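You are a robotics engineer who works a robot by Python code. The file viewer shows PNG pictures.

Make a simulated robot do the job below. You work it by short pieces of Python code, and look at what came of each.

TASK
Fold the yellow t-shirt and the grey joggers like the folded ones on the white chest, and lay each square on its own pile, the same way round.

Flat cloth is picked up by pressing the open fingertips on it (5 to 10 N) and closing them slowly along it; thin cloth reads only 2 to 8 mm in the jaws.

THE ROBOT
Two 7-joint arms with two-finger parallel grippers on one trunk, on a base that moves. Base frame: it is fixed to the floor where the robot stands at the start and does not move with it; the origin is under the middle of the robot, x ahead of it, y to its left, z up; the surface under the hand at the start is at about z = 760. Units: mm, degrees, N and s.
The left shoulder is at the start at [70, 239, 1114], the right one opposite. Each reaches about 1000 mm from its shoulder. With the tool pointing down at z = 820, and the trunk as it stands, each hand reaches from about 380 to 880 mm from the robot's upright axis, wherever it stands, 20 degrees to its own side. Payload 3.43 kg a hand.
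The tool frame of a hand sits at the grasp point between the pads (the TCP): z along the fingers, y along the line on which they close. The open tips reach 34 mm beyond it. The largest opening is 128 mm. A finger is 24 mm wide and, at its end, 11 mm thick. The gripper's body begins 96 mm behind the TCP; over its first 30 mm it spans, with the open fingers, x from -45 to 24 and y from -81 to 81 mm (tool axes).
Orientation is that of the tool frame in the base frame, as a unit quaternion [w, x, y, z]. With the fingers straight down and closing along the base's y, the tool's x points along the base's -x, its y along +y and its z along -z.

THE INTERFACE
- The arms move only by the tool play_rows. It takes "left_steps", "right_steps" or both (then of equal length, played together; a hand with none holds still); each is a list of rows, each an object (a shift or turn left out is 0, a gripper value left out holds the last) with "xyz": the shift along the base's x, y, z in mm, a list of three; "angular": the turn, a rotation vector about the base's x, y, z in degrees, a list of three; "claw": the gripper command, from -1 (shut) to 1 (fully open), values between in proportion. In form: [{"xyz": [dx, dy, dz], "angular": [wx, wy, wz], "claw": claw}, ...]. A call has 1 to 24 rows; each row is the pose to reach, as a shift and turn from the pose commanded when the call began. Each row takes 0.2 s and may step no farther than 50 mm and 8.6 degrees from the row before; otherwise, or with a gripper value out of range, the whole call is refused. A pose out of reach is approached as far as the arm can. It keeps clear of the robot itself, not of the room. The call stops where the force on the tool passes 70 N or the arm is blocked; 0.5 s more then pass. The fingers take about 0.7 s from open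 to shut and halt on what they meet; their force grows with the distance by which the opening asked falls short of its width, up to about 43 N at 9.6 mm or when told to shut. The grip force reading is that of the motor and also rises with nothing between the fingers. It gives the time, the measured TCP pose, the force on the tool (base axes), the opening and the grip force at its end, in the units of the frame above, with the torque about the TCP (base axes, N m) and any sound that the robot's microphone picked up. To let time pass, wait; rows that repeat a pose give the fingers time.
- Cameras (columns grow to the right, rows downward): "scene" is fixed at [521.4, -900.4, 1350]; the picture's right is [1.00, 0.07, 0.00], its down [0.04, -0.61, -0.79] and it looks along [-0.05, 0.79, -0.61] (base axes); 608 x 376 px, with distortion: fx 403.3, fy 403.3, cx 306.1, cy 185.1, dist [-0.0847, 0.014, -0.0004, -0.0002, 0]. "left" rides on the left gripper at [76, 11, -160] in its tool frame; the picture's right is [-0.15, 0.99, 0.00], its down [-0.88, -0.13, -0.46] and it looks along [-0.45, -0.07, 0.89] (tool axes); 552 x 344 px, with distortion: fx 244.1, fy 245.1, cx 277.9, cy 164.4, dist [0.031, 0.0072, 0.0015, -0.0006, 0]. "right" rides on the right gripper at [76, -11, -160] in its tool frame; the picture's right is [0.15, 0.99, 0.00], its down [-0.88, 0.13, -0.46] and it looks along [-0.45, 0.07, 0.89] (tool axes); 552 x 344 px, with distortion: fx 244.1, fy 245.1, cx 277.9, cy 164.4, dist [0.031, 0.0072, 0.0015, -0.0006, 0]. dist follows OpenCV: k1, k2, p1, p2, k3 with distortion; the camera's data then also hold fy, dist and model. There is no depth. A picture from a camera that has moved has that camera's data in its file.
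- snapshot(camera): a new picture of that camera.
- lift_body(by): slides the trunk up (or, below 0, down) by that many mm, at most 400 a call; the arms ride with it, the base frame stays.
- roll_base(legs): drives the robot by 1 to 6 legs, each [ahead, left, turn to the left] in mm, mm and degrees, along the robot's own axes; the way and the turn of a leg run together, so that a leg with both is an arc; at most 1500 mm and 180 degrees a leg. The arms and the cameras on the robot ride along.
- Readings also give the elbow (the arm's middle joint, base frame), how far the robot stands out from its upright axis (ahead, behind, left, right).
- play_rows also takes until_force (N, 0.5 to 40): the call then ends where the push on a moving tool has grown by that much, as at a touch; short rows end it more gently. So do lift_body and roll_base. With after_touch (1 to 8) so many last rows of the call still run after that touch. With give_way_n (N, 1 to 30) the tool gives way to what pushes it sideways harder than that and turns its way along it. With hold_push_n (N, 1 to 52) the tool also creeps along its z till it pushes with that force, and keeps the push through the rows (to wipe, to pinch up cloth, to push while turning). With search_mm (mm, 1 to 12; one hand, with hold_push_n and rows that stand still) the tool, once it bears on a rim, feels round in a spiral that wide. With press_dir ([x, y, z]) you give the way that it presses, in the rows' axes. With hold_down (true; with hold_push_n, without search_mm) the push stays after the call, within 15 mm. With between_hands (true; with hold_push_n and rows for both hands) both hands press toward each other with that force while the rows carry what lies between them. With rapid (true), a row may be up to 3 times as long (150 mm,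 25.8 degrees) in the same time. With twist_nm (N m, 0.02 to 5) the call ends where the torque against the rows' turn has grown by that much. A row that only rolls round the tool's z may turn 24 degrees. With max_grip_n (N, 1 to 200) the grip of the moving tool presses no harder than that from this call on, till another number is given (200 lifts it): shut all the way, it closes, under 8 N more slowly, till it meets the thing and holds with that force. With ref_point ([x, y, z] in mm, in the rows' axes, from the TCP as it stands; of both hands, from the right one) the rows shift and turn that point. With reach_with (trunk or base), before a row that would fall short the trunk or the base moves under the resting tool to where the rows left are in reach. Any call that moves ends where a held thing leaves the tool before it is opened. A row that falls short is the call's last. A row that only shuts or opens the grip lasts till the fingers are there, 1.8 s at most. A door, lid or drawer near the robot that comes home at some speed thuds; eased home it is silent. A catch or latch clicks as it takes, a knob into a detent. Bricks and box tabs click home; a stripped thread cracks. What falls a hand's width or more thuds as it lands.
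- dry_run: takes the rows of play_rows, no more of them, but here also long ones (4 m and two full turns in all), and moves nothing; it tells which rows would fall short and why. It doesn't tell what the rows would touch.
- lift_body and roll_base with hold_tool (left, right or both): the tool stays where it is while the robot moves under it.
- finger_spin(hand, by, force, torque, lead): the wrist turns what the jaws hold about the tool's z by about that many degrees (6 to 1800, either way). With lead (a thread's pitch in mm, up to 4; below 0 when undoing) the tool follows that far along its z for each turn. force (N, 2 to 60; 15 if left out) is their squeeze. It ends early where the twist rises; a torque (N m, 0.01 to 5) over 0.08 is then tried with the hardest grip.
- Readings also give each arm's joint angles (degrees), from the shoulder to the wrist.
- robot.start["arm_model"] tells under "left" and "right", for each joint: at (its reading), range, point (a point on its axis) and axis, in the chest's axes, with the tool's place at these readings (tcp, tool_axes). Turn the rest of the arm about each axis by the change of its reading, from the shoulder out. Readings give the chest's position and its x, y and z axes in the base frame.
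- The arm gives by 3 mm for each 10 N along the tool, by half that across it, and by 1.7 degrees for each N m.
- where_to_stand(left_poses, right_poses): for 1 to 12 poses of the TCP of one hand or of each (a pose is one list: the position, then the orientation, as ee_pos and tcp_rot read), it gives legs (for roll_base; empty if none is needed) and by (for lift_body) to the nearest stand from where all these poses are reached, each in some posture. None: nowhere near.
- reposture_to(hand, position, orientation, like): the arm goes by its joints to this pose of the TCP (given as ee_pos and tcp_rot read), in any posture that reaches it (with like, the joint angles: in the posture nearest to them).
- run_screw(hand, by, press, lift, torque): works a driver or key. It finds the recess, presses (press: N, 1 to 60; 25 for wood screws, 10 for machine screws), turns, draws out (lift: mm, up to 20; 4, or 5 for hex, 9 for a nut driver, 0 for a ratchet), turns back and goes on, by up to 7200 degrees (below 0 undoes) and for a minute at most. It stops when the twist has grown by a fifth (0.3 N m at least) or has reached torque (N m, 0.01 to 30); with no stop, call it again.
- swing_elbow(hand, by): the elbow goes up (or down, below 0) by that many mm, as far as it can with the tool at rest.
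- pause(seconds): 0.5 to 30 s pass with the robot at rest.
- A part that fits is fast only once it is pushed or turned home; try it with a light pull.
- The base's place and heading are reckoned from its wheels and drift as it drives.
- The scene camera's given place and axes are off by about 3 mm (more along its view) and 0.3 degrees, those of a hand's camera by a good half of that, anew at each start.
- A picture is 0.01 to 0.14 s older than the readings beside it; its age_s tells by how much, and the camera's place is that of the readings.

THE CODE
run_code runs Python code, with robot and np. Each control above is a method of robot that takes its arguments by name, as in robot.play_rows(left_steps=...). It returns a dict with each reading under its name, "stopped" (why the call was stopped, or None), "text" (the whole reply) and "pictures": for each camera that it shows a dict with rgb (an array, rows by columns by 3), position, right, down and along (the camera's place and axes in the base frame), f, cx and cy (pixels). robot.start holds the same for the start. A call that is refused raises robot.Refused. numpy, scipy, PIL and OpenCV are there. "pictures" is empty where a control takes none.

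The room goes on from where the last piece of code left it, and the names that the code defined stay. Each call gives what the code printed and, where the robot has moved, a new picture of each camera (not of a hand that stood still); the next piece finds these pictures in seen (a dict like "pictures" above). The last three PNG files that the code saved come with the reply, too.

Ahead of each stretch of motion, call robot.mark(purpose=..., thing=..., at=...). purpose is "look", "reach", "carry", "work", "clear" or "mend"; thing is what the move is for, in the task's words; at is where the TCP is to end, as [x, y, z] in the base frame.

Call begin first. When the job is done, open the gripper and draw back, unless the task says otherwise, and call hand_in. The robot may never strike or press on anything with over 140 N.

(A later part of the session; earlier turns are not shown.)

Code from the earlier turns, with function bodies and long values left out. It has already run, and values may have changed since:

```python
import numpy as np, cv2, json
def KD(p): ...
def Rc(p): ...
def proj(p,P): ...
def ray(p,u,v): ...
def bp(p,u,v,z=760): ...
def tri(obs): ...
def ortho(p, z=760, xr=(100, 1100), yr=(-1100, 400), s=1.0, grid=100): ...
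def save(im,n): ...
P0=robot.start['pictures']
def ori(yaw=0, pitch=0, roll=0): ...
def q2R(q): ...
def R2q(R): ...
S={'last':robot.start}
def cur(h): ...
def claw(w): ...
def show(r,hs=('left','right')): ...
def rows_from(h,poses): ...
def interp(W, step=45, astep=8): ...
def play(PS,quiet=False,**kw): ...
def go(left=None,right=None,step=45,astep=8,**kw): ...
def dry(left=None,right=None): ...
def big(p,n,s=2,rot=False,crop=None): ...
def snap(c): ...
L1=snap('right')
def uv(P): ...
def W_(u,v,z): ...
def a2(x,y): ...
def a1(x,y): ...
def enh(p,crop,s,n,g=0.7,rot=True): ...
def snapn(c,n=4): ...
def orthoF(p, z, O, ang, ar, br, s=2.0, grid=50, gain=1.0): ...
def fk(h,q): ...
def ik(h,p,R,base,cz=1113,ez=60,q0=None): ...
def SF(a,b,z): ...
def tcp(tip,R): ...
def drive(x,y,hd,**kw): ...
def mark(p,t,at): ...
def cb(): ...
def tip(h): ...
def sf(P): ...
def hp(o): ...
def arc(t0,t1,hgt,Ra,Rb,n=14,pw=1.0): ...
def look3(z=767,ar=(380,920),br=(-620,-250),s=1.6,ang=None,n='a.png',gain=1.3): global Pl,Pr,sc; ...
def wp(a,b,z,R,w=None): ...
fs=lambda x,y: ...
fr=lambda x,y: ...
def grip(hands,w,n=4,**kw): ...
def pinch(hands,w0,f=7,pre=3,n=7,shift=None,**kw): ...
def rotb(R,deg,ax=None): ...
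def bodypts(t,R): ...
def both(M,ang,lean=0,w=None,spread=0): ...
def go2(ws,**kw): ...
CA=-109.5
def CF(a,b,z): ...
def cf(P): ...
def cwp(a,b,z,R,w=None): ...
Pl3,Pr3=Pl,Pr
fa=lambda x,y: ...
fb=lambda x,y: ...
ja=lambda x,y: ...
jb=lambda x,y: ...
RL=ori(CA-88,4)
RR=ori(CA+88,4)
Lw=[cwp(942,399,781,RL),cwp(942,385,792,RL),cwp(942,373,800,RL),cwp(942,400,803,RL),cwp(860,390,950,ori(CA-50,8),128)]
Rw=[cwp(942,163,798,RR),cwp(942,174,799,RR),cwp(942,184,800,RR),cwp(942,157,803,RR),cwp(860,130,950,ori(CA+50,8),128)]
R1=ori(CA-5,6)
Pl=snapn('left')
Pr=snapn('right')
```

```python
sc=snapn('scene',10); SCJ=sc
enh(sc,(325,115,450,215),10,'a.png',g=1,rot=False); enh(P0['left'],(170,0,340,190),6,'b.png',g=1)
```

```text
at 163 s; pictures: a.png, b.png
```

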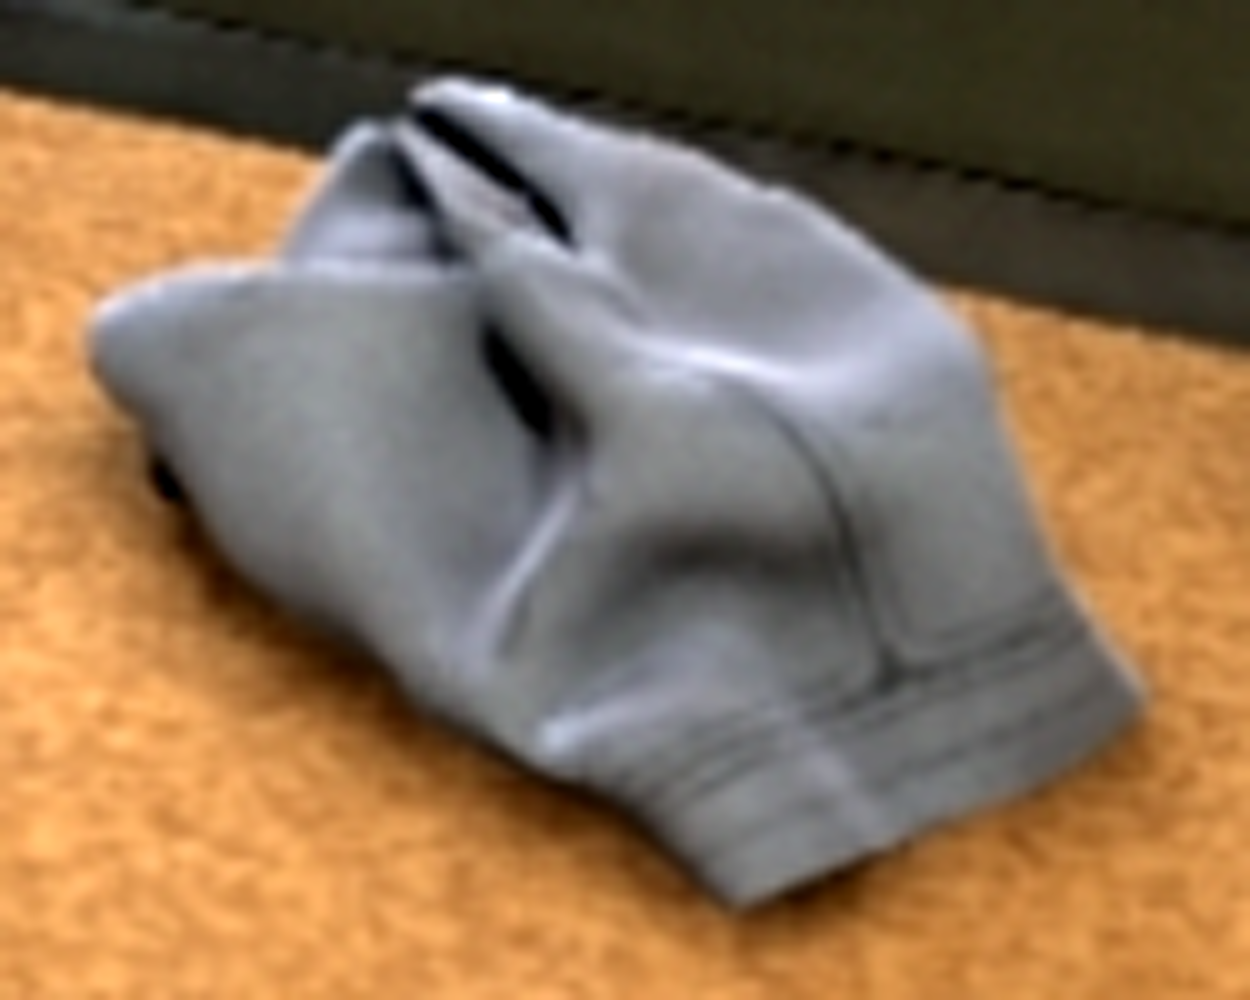

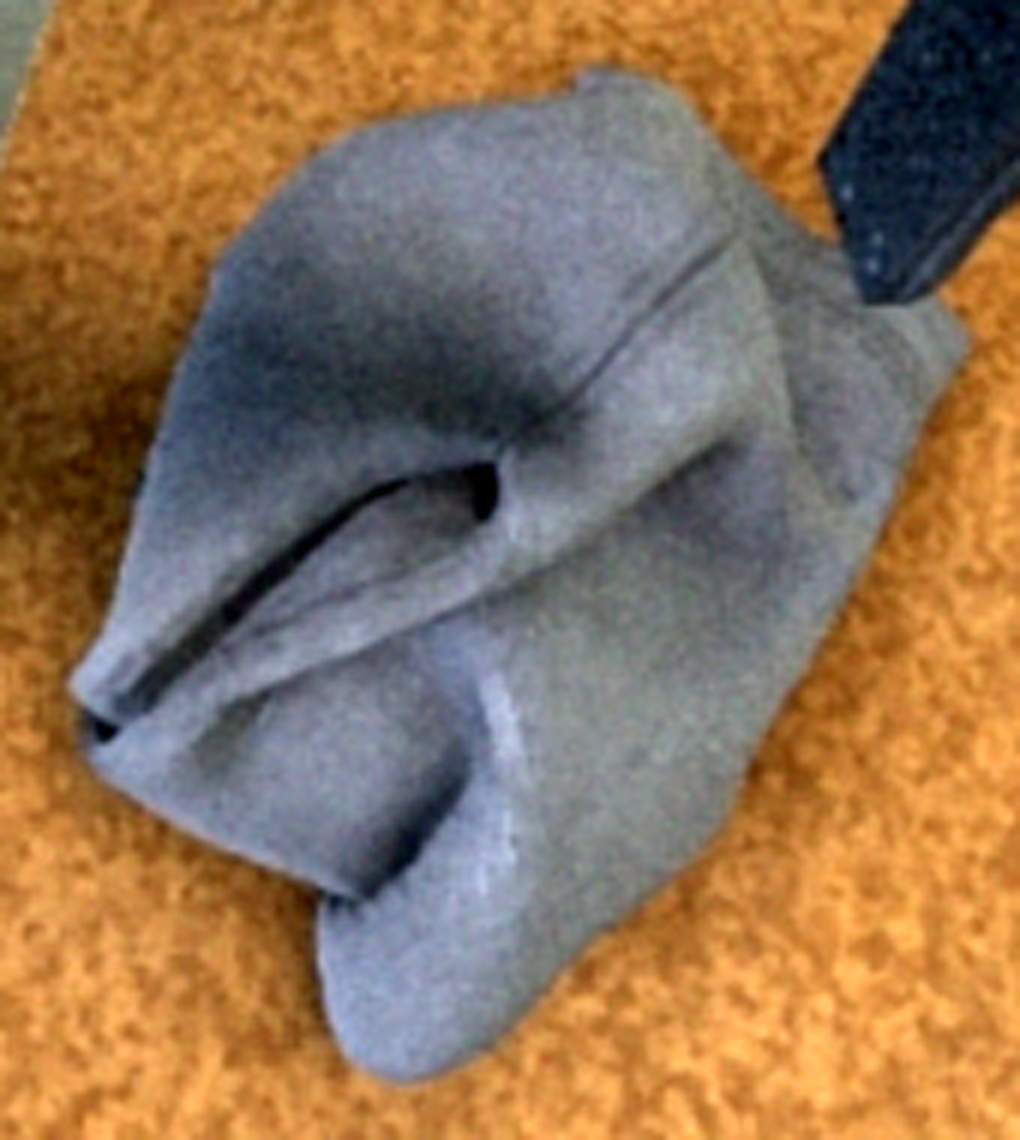

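```python
def snapf(c,n=16):
    ps=[snap(c) for _ in range(n)]; p=dict(ps[-1]); p['f32']=np.mean([q['rgb'] for q in ps],0); p['rgb']=p['f32'].round().astype(np.uint8); return p
def logv(p,crop,s,n,lo=12,hi=130,rot=True):
    im=p.get('f32',p['rgb']).astype(np.float32)[crop[1]:crop[3],crop[0]:crop[2]].mean(2)
    im=cv2.resize(im,None,fx=s,fy=s,interpolation=cv2.INTER_CUBIC); im=np.clip(np.log(np.maximum(im,1)/lo)/np.log(hi/lo),0,1)*255
    if rot: im=im[::-1,::-1]
    save(np.ascontiguousarray(im.astype(np.uint8)),n)
Pl=snapf('left'); logv(Pl,(0,60,130,250),6,'a.png'); logv(Pl3,(0,85,160,225),7,'b.png'); logv(L1,(0,0,140,100),8,'c.png')
```

```text
at 163 s; pictures: a.png, b.png, c.png
```

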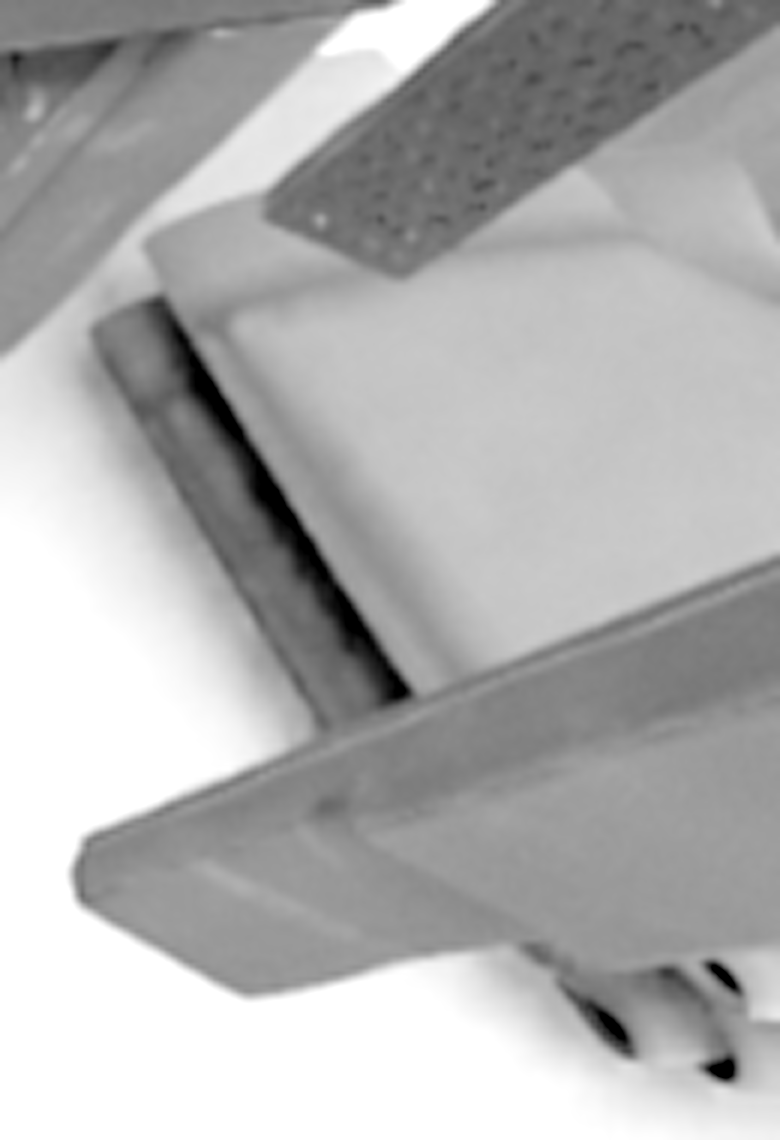

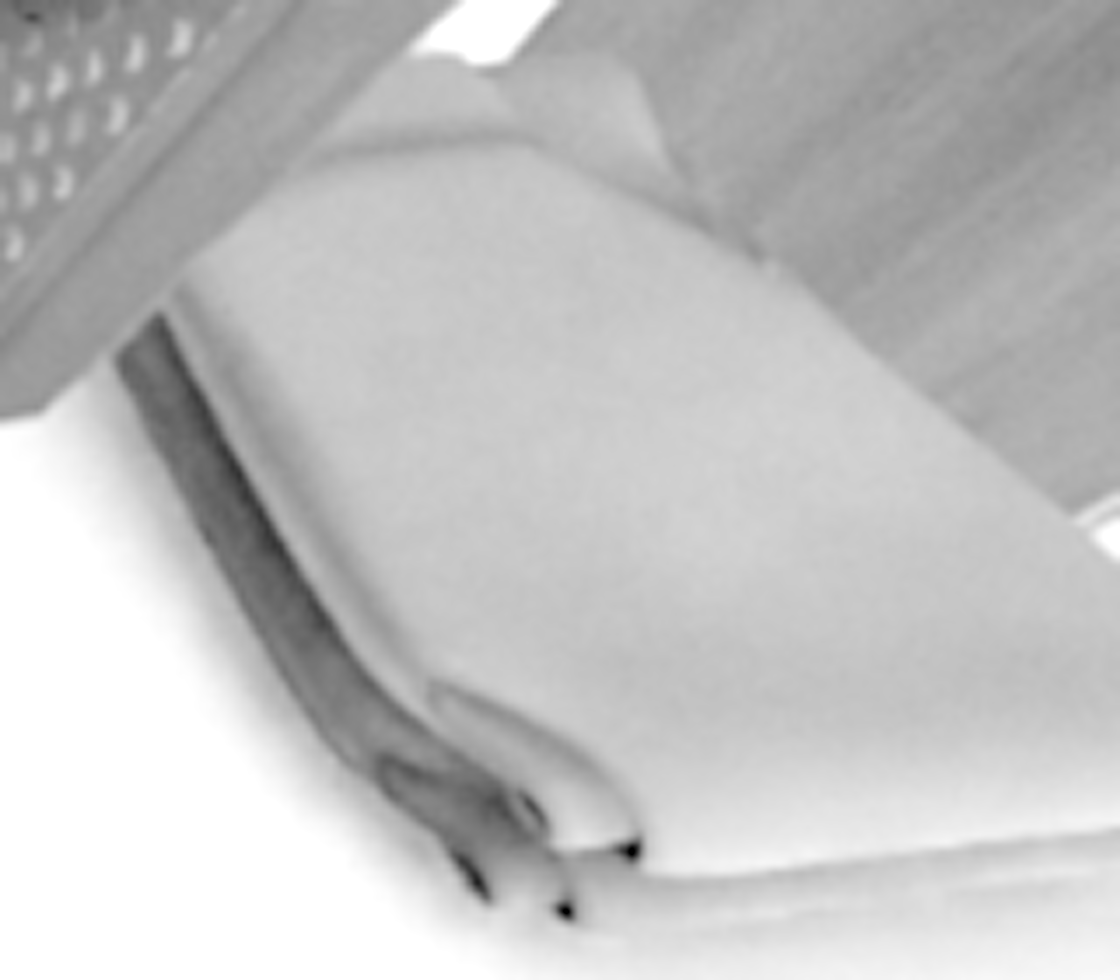

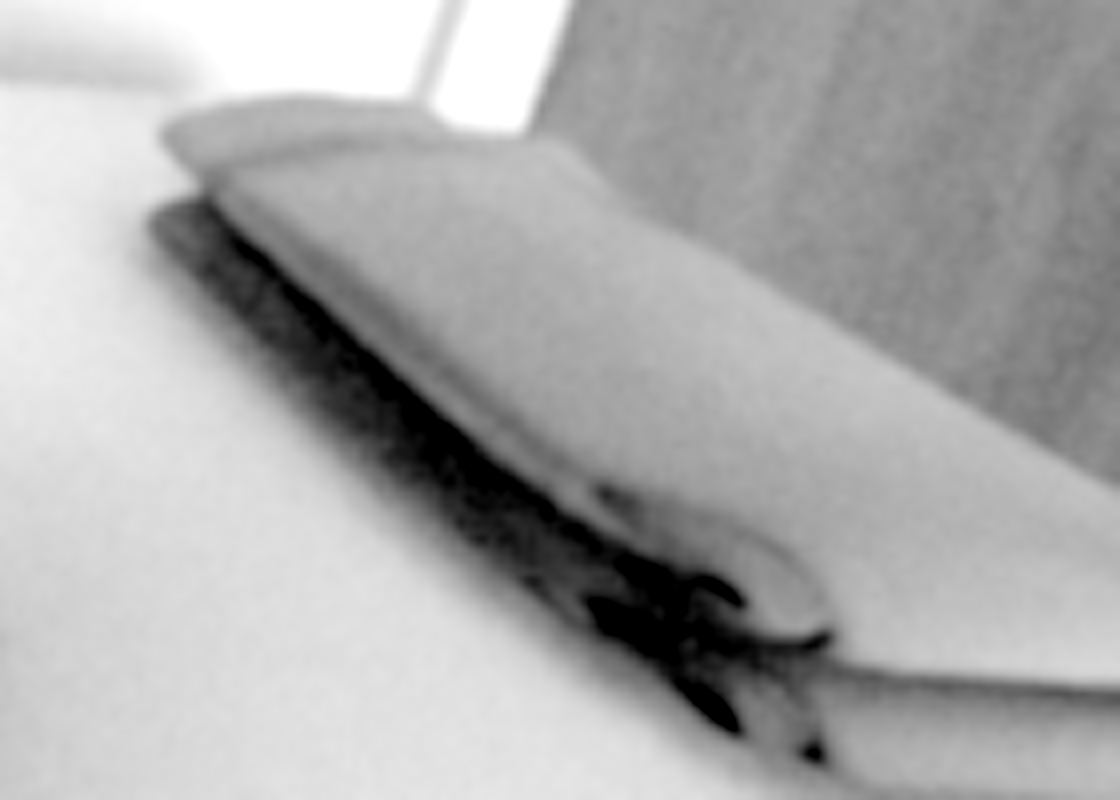

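```python
Rw=[cwp(900,-100,950,ori(CA+65,22),128),cwp(945,-262,880,ori(CA+85,45),128)]
d=dry(None,Rw)
if 'every row' in d['text']:
    mark('look','folded joggers on the white chest',Rw[-1][0]); r=go(None,Rw)
    Pr=snapf('right',10); Pl=snapf('left',10); Pr4,Pl4=Pr,Pl
    logv(Pr,(120,0,500,220),4,'a.png',lo=15,hi=170); logv(Pl,(0,60,130,250),6,'b.png')
```

```text
every row is in reach
t 165.7 stopped None base [0.8, -294.1, -96.8] chest z 1108.8
  right [-584.5, -793.3, 904.6] F [0.0, 1.4, 2.9] w 127.7 g 0.0 J [72.5, 80.7, -74.3, 82.7, 131.2, -74.3, -77.2] E [-674.0, -386.0, 1087.0]
at 166 s; pictures: scene, right, a.png, b.png
```

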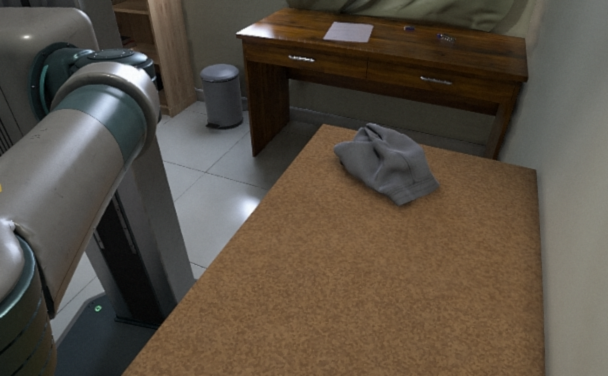

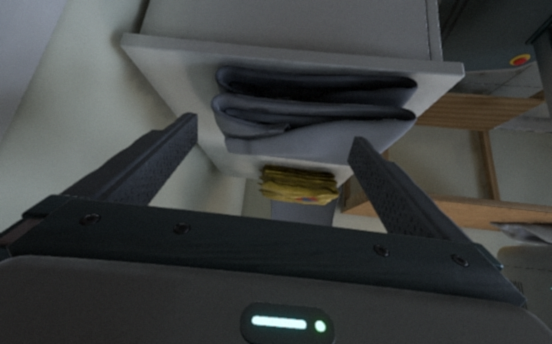

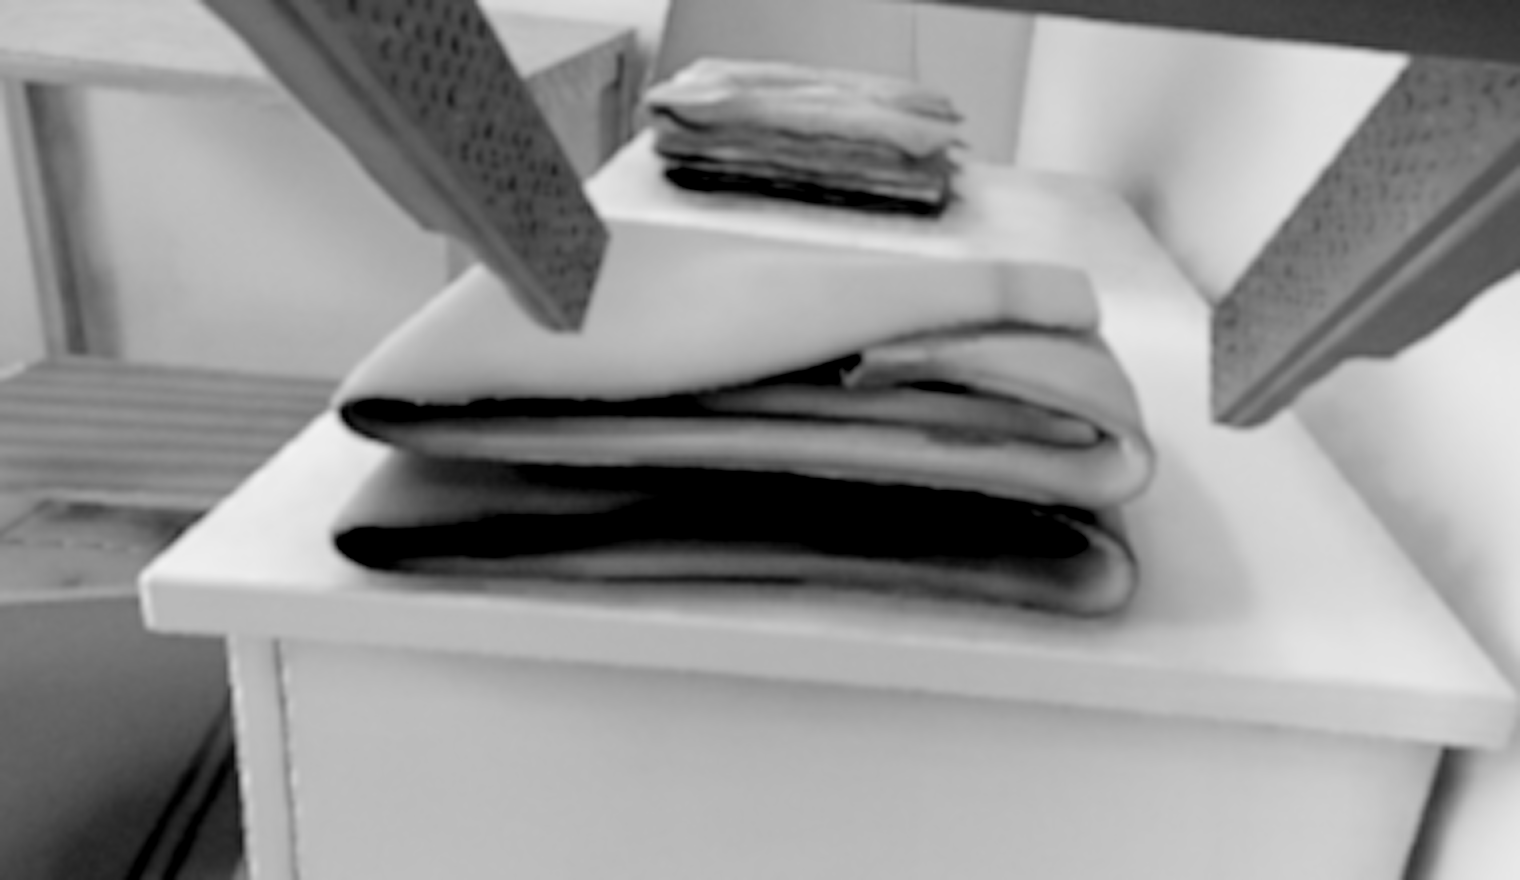

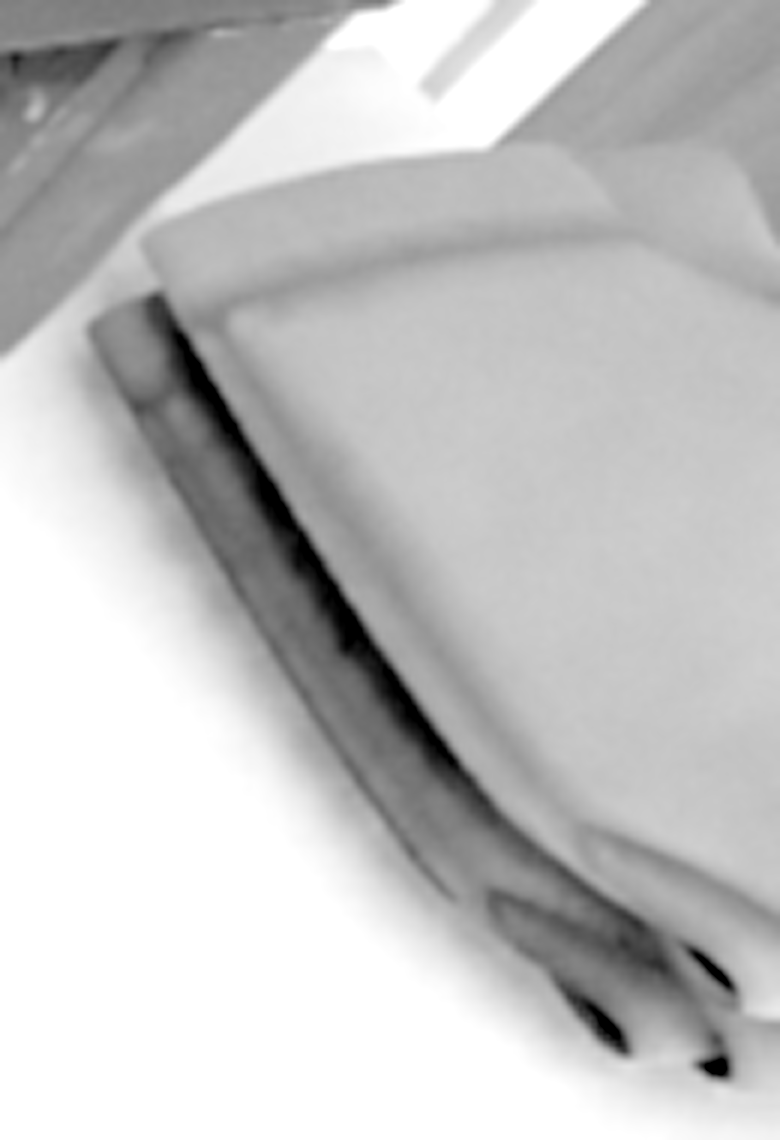

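```python
f4=lambda x,y:(500-x/4-.5,220-y/4-.5); l4=lambda x,y:(130-x/6-.5,250-y/6-.5)
for n,obs in [('band R top',[(Pr4,*f4(1098,325)),(Pl4,*l4(560,148))]),('band L top',[(Pr4,*f4(1085,268)),(Pl4,*l4(143,240))]),('cuff end',[(Pr4,*f4(848,378)),(Pr3,*jb(1465,308))]),('near R',[(Pr4,*f4(338,405)),(Pr3,*jb(1555,822))])]:
    X,e=tri(obs); print(n,cf(X),np.round(e,1))
mark('reach','grey joggers',W_(750,100,800))
r=go(None,[cwp(850,-60,975,ori(CA+60,14),60)])
if not r['stopped']:
    b=W_(80,-40,0); r=drive(b[0],b[1],-17)
    Pl=snapn('left');Pr=snapn('right'); Pl5,Pr5=Pl,Pr
```

```text
band R top [1022.4 -138.8  832.2] [0.2 0.2]
band L top [1033.8  -36.4  812.2] [6.7 6.7]
cuff end [ 937.9 -170.8  818.7] [0.2 0.2]
near R [ 795.5 -209.6  814.1] [2.3 2.3]
t 168.3 stopped None base [0.8, -294.1, -96.7] chest z 1107.7
  right [-344.0, -775.6, 1007.1] F [-0.4, 0.3, 0.6] w 59.9 g 0.0 J [94.9, 60.7, -73.3, 122.2, 99.5, -93.4, 16.0] E [-631.0, -529.0, 1138.0]
t 172.5 stopped None base [64.2, -65.4, -17.0] chest z 1107.8
  left [664.7, -179.9, 993.6] F [-0.1, -0.8, -0.2] w 127.7 g 0.0 J [97.8, 24.3, -81.8, 98.8, 93.2, -97.4, 61.9] E [624.0, 166.0, 1167.0]
  right [471.9, -489.7, 1007.3] F [-0.4, -0.3, 0.5] w 59.9 g 0.1 J [94.9, 60.7, -73.3, 122.2, 99.5, -93.4, 16.0] E [177.0, -726.0, 1138.0]
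at 172 s; pictures: scene, right, left
```

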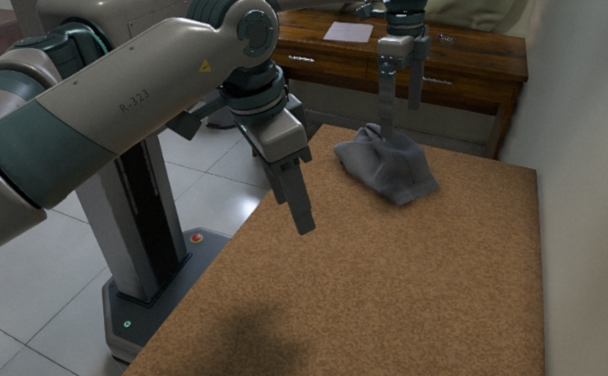

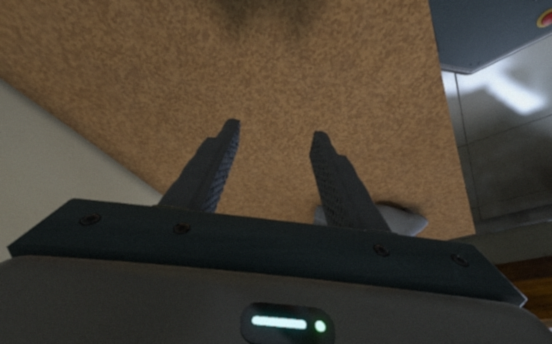

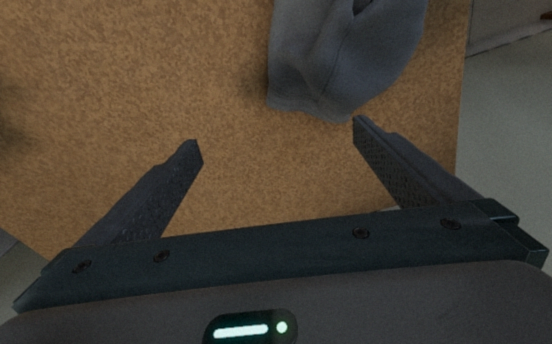

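```python
TA=-19.5
def twp(u,v,z,R,w=None): return (tcp(W_(u,v,z),R),R,w)
Lw=[twp(825,160,880,ori(TA-110,12),90)]; Rw=[twp(735,10,880,ori(TA+65,20),90)]
d=dry(Lw,Rw)
if 'every row' in d['text']:
    r=go(Lw,Rw)
    Pl=snapf('left',8);Pr=snapf('right',8); sc=snapn('scene')
    enh(Pl,(60,0,420,230),4,'a.png',g=.9); enh(Pr,(170,0,530,230),4,'b.png',g=.9)
    save(np.hstack([orthoF(p,770,(0,0),TA,(580,860),(0,300),1.5,gain=1.5) for p in (SCJ,Pl5,Pl,Pr)]),'c.png')
```

```text
every row is in reach
t 176.7 stopped None base [64.2, -65.4, -17.1] chest z 1108.1
  left [836.2, -117.9, 913.4] F [0.7, 0.2, -0.9] w 89.6 g 0.2 J [88.2, 23.7, -78.1, 58.5, 94.5, -95.8, -76.8] E [628.0, 161.0, 1102.0]
  right [687.8, -245.1, 912.5] F [-0.6, -0.1, 1.1] w 90.7 g 0.0 J [86.1, 21.6, -79.8, 95.0, 83.2, -79.4, 10.4] E [411.0, -557.1, 1087.0]
at 177 s; pictures: scene, right, left, a.png, b.png, c.png
```

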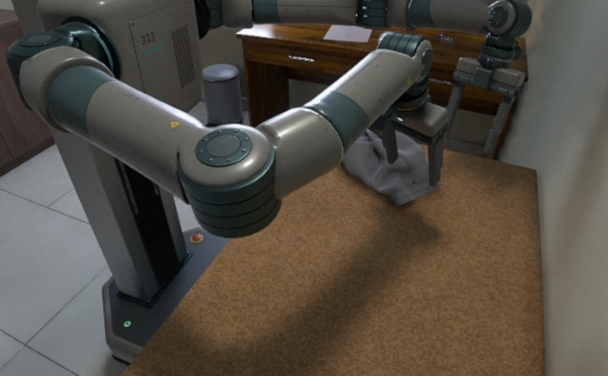

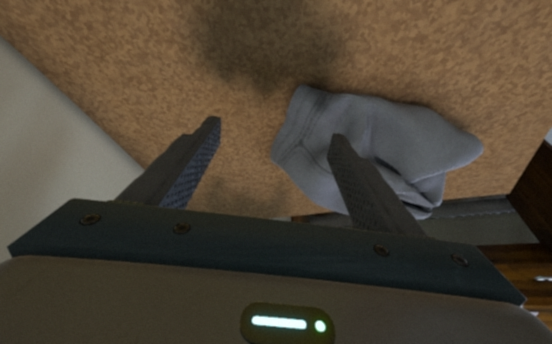

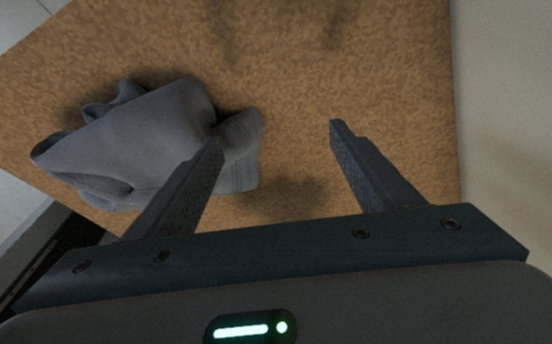

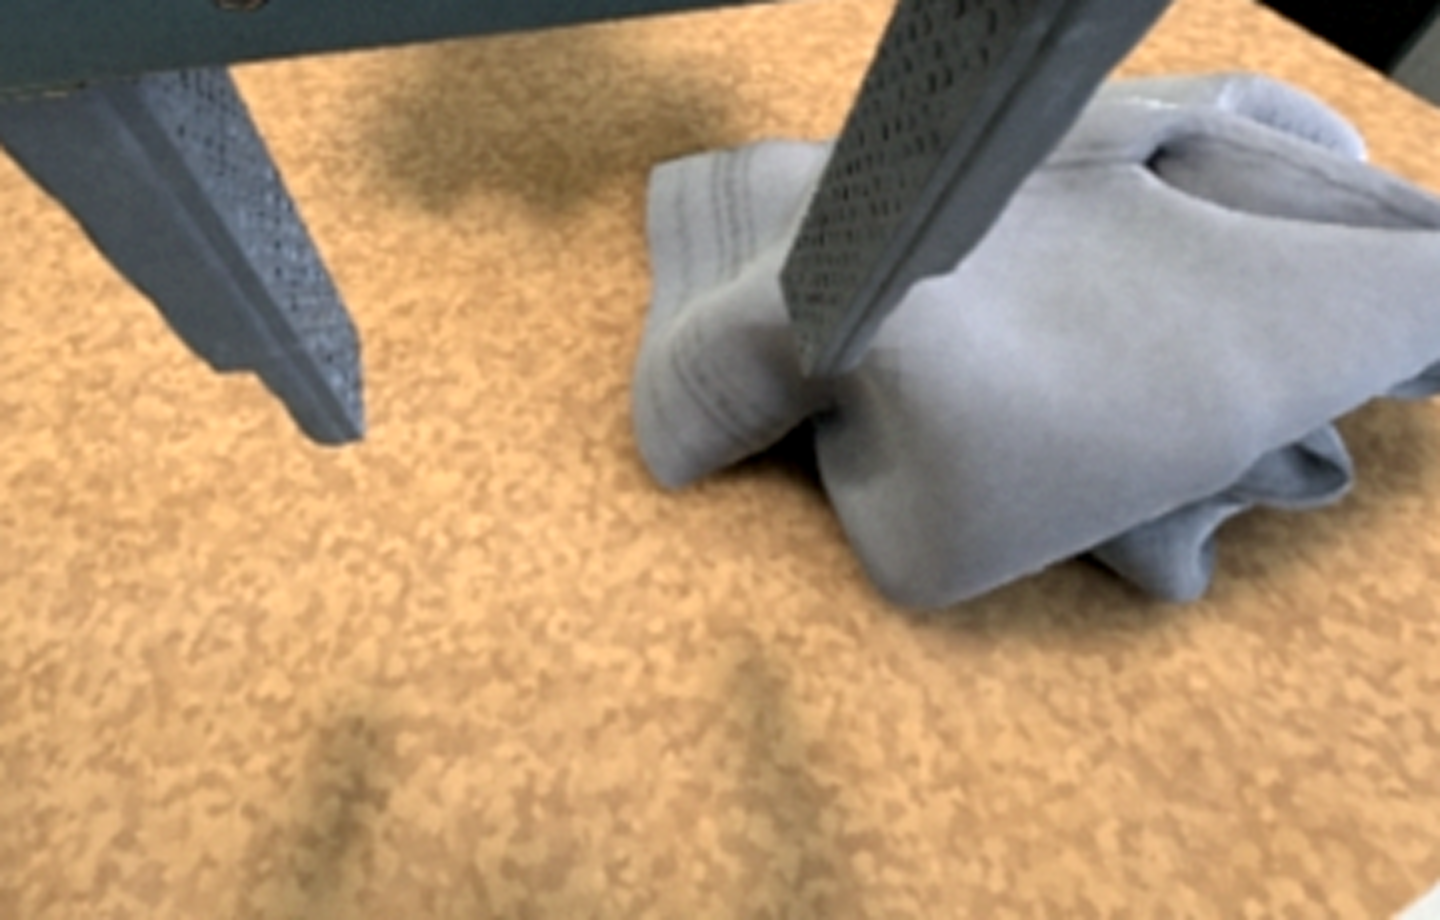

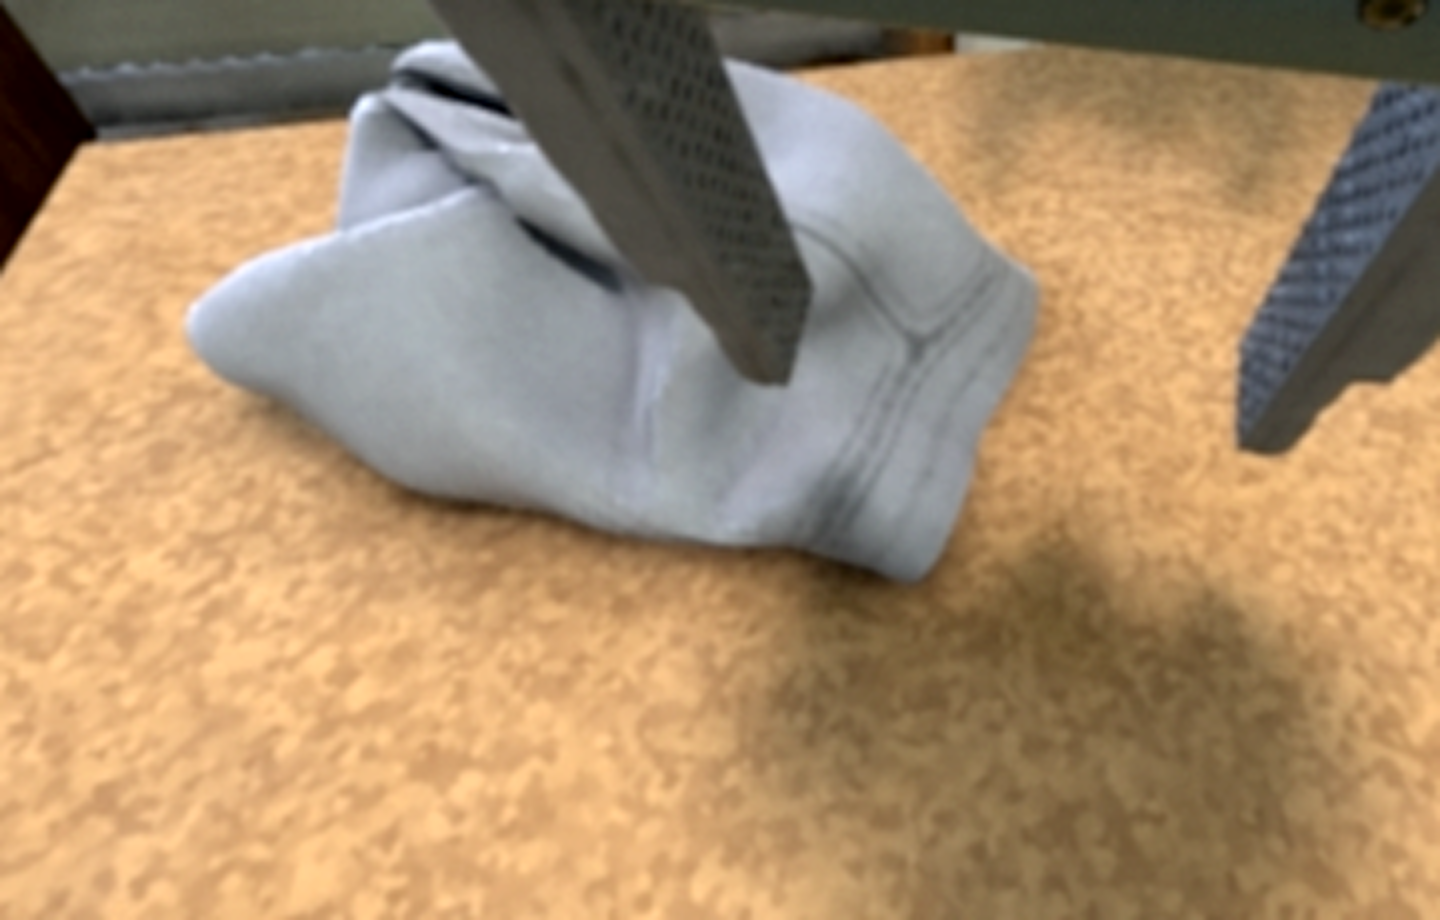

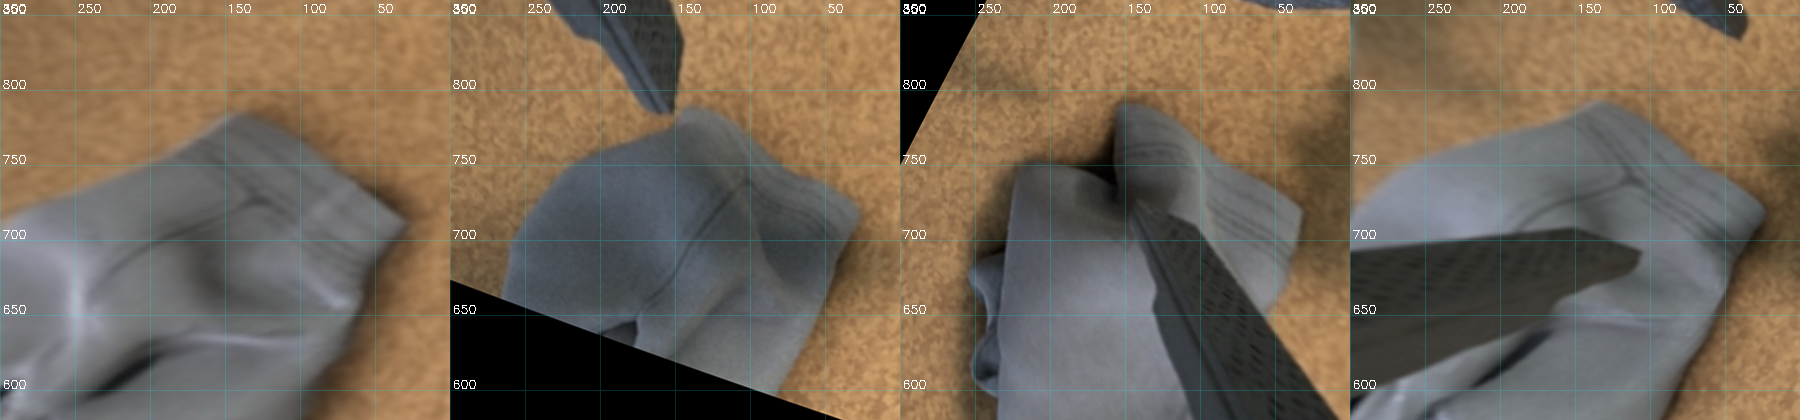

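```python
RL=ori(TA-104,17,-3); RR=ori(TA+60,17,3)
Lw=[twp(773,140,812,RL,50)]; Rw=[twp(712,51,812,RR,50)]
d=dry(Lw+[twp(772,140,766,RL)],Rw+[twp(711,52,766,RR)])
if 'every row' in d['text']:
    mark('reach','grey joggers',twp(772,140,768,RL)[0]); r=go(Lw,Rw,step=25)
    Pl=snapn('left');Pr=snapn('right')
    save(np.hstack([orthoF(p,770,(0,0),TA,(640,840),(0,200),3.2,gain=1.5) for p in (Pl,Pr)]),'c.png')
```

```text
every row is in reach
t 178.1 stopped None base [64.2, -65.4, -17.1] chest z 1107.8
  left [781.9, -118.9, 844.0] F [1.8, 0.4, -0.5] w 49.8 g 0.1 J [81.1, 29.0, -78.5, 71.4, 96.5, -89.7, -64.9] E [621.0, 201.0, 1054.0]
  right [681.3, -197.3, 844.0] F [-0.7, 0.0, 0.8] w 49.8 g 0.1 J [81.1, 16.1, -82.8, 92.8, 79.1, -77.8, 17.7] E [429.0, -520.0, 1047.0]
at 178 s; pictures: scene, right, left, c.png
```

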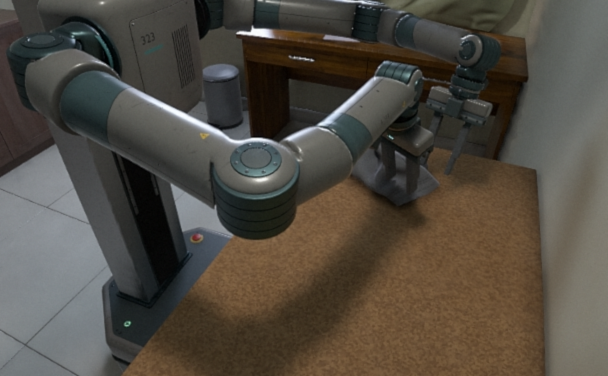

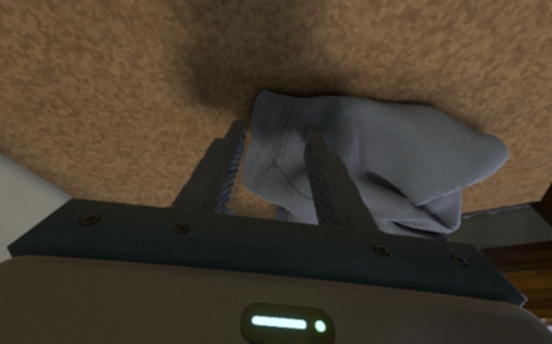

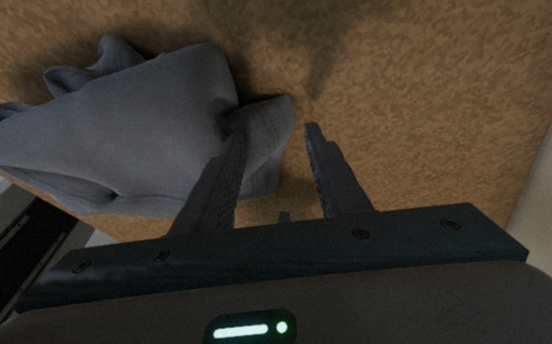

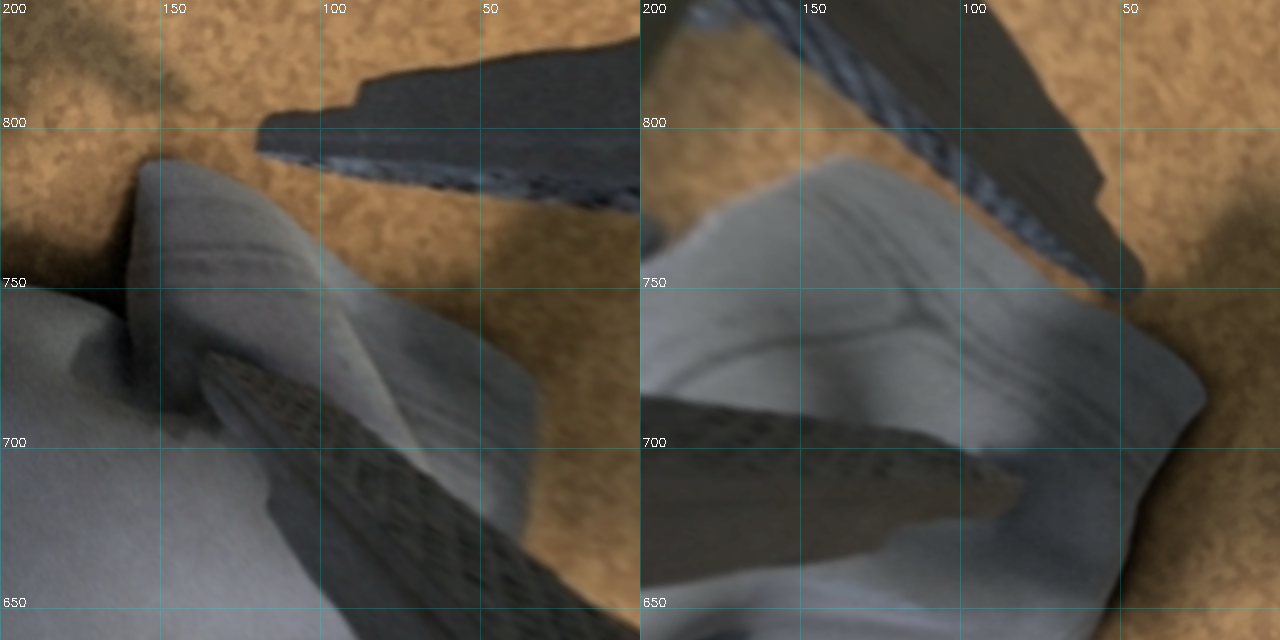

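```python
def dirT(deg): return W_(np.cos(np.radians(deg)),np.sin(np.radians(deg)),0)
r=go([twp(773,141,771,RL)],[twp(710,47,771,RR)],step=10,until_force=9)
r=pinch(('left','right'),50,f=7,n=6,shift={'left':dirT(166)*14,'right':dirT(150)*14}); print(uv(tip('left')).round(1),uv(tip('right')).round(1))
Pl=snapn('left');Pr=snapn('right')
big(Pl,'a.png',4,crop=(120,30,420,230)); big(Pr,'b.png',4,crop=(150,30,450,230))
```

```text
t 180.3 stopped None base [64.2, -65.4, -17.1] chest z 1107.1
  left [783.1, -118.0, 804.6] F [1.7, 0.0, 1.6] w 49.8 g 0.1 J [77.9, 28.7, -78.6, 70.1, 94.9, -87.1, -66.9] E [618.0, 200.0, 1032.0]
  right [678.7, -200.1, 803.9] F [-0.6, 0.2, 1.5] w 49.8 g 0.1 J [78.6, 16.6, -85.2, 92.5, 76.8, -74.6, 17.3] E [424.0, -523.0, 1027.0]
t 182.8 stopped None base [64.3, -65.4, -17.1] chest z 1107.1
  left [772.7, -111.7, 800.1] F [5.4, -2.3, 5.9] w 8.1 g 7.9 J [76.9, 30.5, -78.3, 73.5, 94.4, -86.5, -65.3] E [615.0, 213.0, 1027.0]
  right [671.3, -191.9, 800.4] F [2.5, -2.1, 7.2] w 6.2 g 29.6 J [78.1, 16.3, -85.5, 94.0, 75.4, -74.6, 19.4] E [425.0, -521.0, 1023.0]
[761.7 143.2 767.7] [700.4  52.8 768. ]
at 183 s; pictures: scene, right, left, a.png, b.png
```

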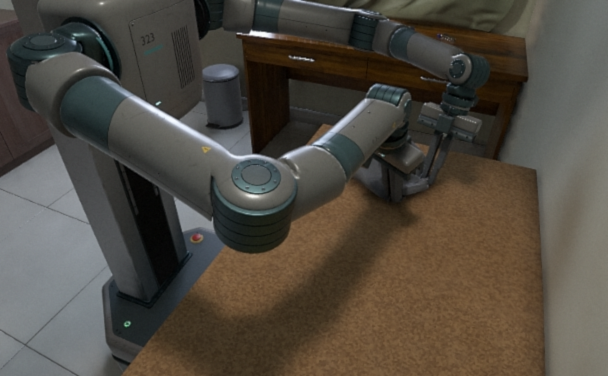

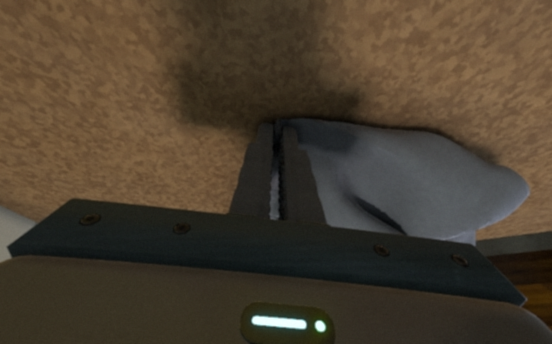

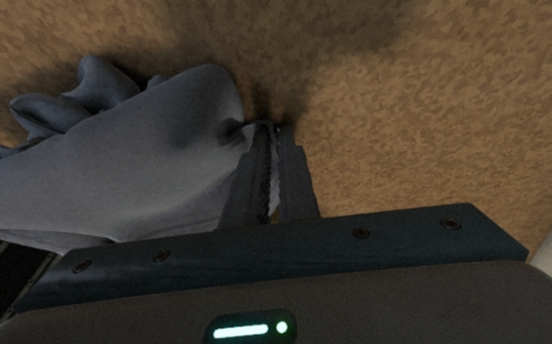

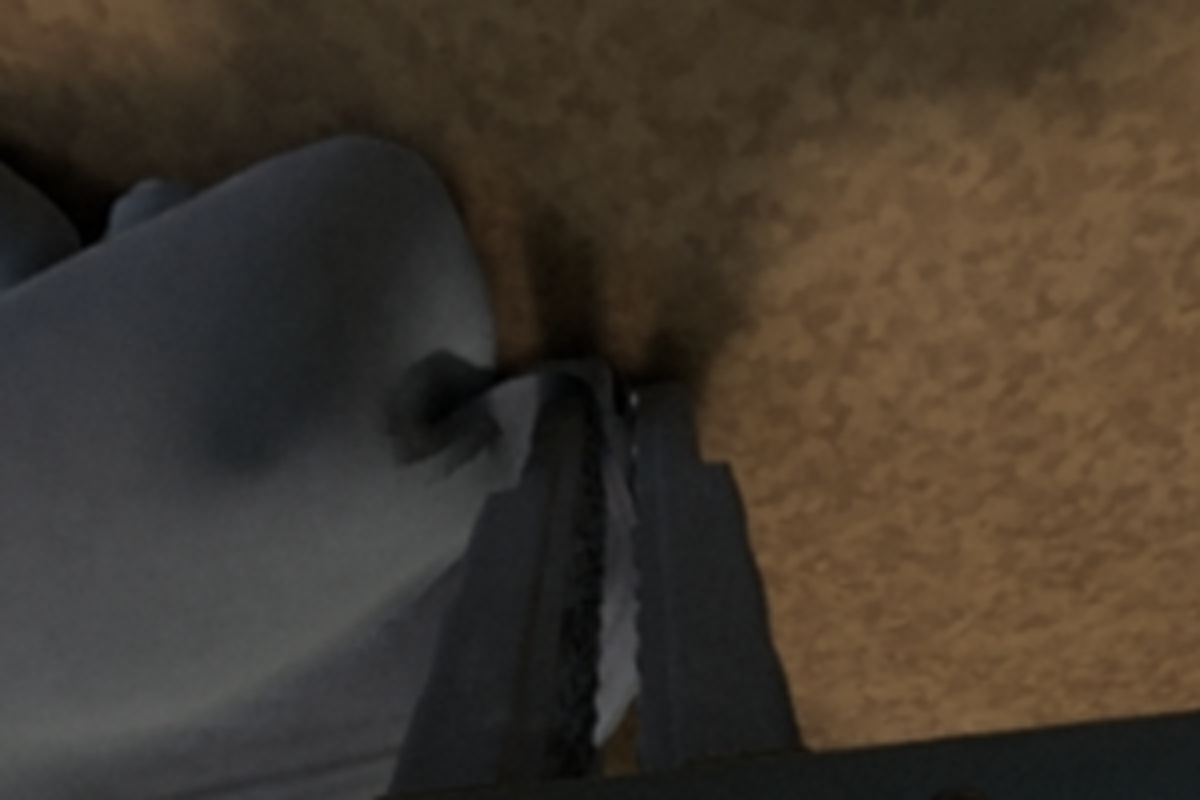

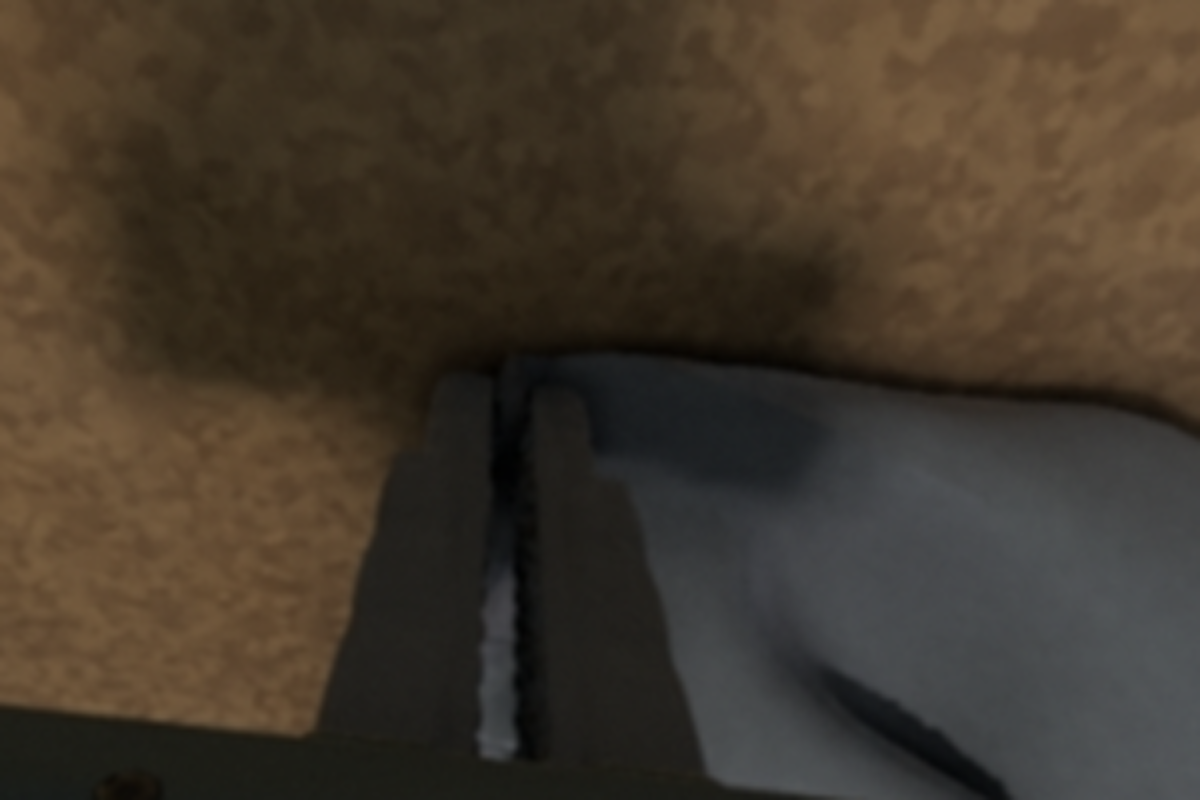

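```python
def pair(M,ang,half,pitch=15,lean=0,w=None,yw=88):
    Bv=np.array([-np.sin(np.radians(ang)),np.cos(np.radians(ang)),0]); out=[]
    pp=pitch if hasattr(pitch,'__len__') else (pitch,pitch)
    for sg,pt in ((1,pp[0]),(-1,pp[1])):
        R=rotb(ori(ang-sg*yw,pt),lean,Bv); out.append((tcp(np.asarray(M)+Bv*sg*half,R),R,w))
    return out
mark('work','grey joggers',W_(660,-40,1440))
r=go2([pair(W_(715,100,860),TA-34,55,17),pair(W_(680,80,980),TA-38,58,16),pair(W_(660,20,1120),TA-45,60,15)],step=25)
if r and not r['stopped'] and min(r['left_grip_width'],r['right_grip_width'])>1.5:
    r=robot.lift_body(by=310); S['last']=r; show(r)
sc=snapn('scene'); big(sc,'a.png',3,crop=(200,0,520,260))
```

```text
every row is in reach
t 186.8 stopped None base [64.1, -65.4, -17.1] chest z 1107.2
  left [689.5, -170.2, 1149.2] F [0.6, 0.3, -0.5] w 7.8 g 7.3 J [112.5, 20.3, -86.1, 69.3, 121.5, -105.8, -78.8] E [597.0, 145.0, 1268.0]
  right [565.6, -228.2, 1149.9] F [0.6, 0.1, 0.0] w 5.9 g 28.7 J [110.5, 20.9, -72.1, 104.0, 104.4, -98.3, 47.1] E [386.0, -545.1, 1261.0]
t 191.7 stopped None base [64.2, -65.4, -17.1] chest z 1417.6
  left [689.8, -170.8, 1458.4] F [0.3, 0.5, -1.5] w 7.8 g 6.9 J [112.3, 20.5, -85.8, 69.8, 121.4, -105.8, -78.5] E [598.0, 145.0, 1577.0]
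  right [566.1, -229.1, 1459.8] F [0.3, 0.1, -0.4] w 5.9 g 28.0 J [110.4, 21.0, -72.0, 104.2, 104.5, -98.4, 47.3] E [386.0, -545.0, 1571.0]
at 193 s; pictures: scene, right, left, a.png
```

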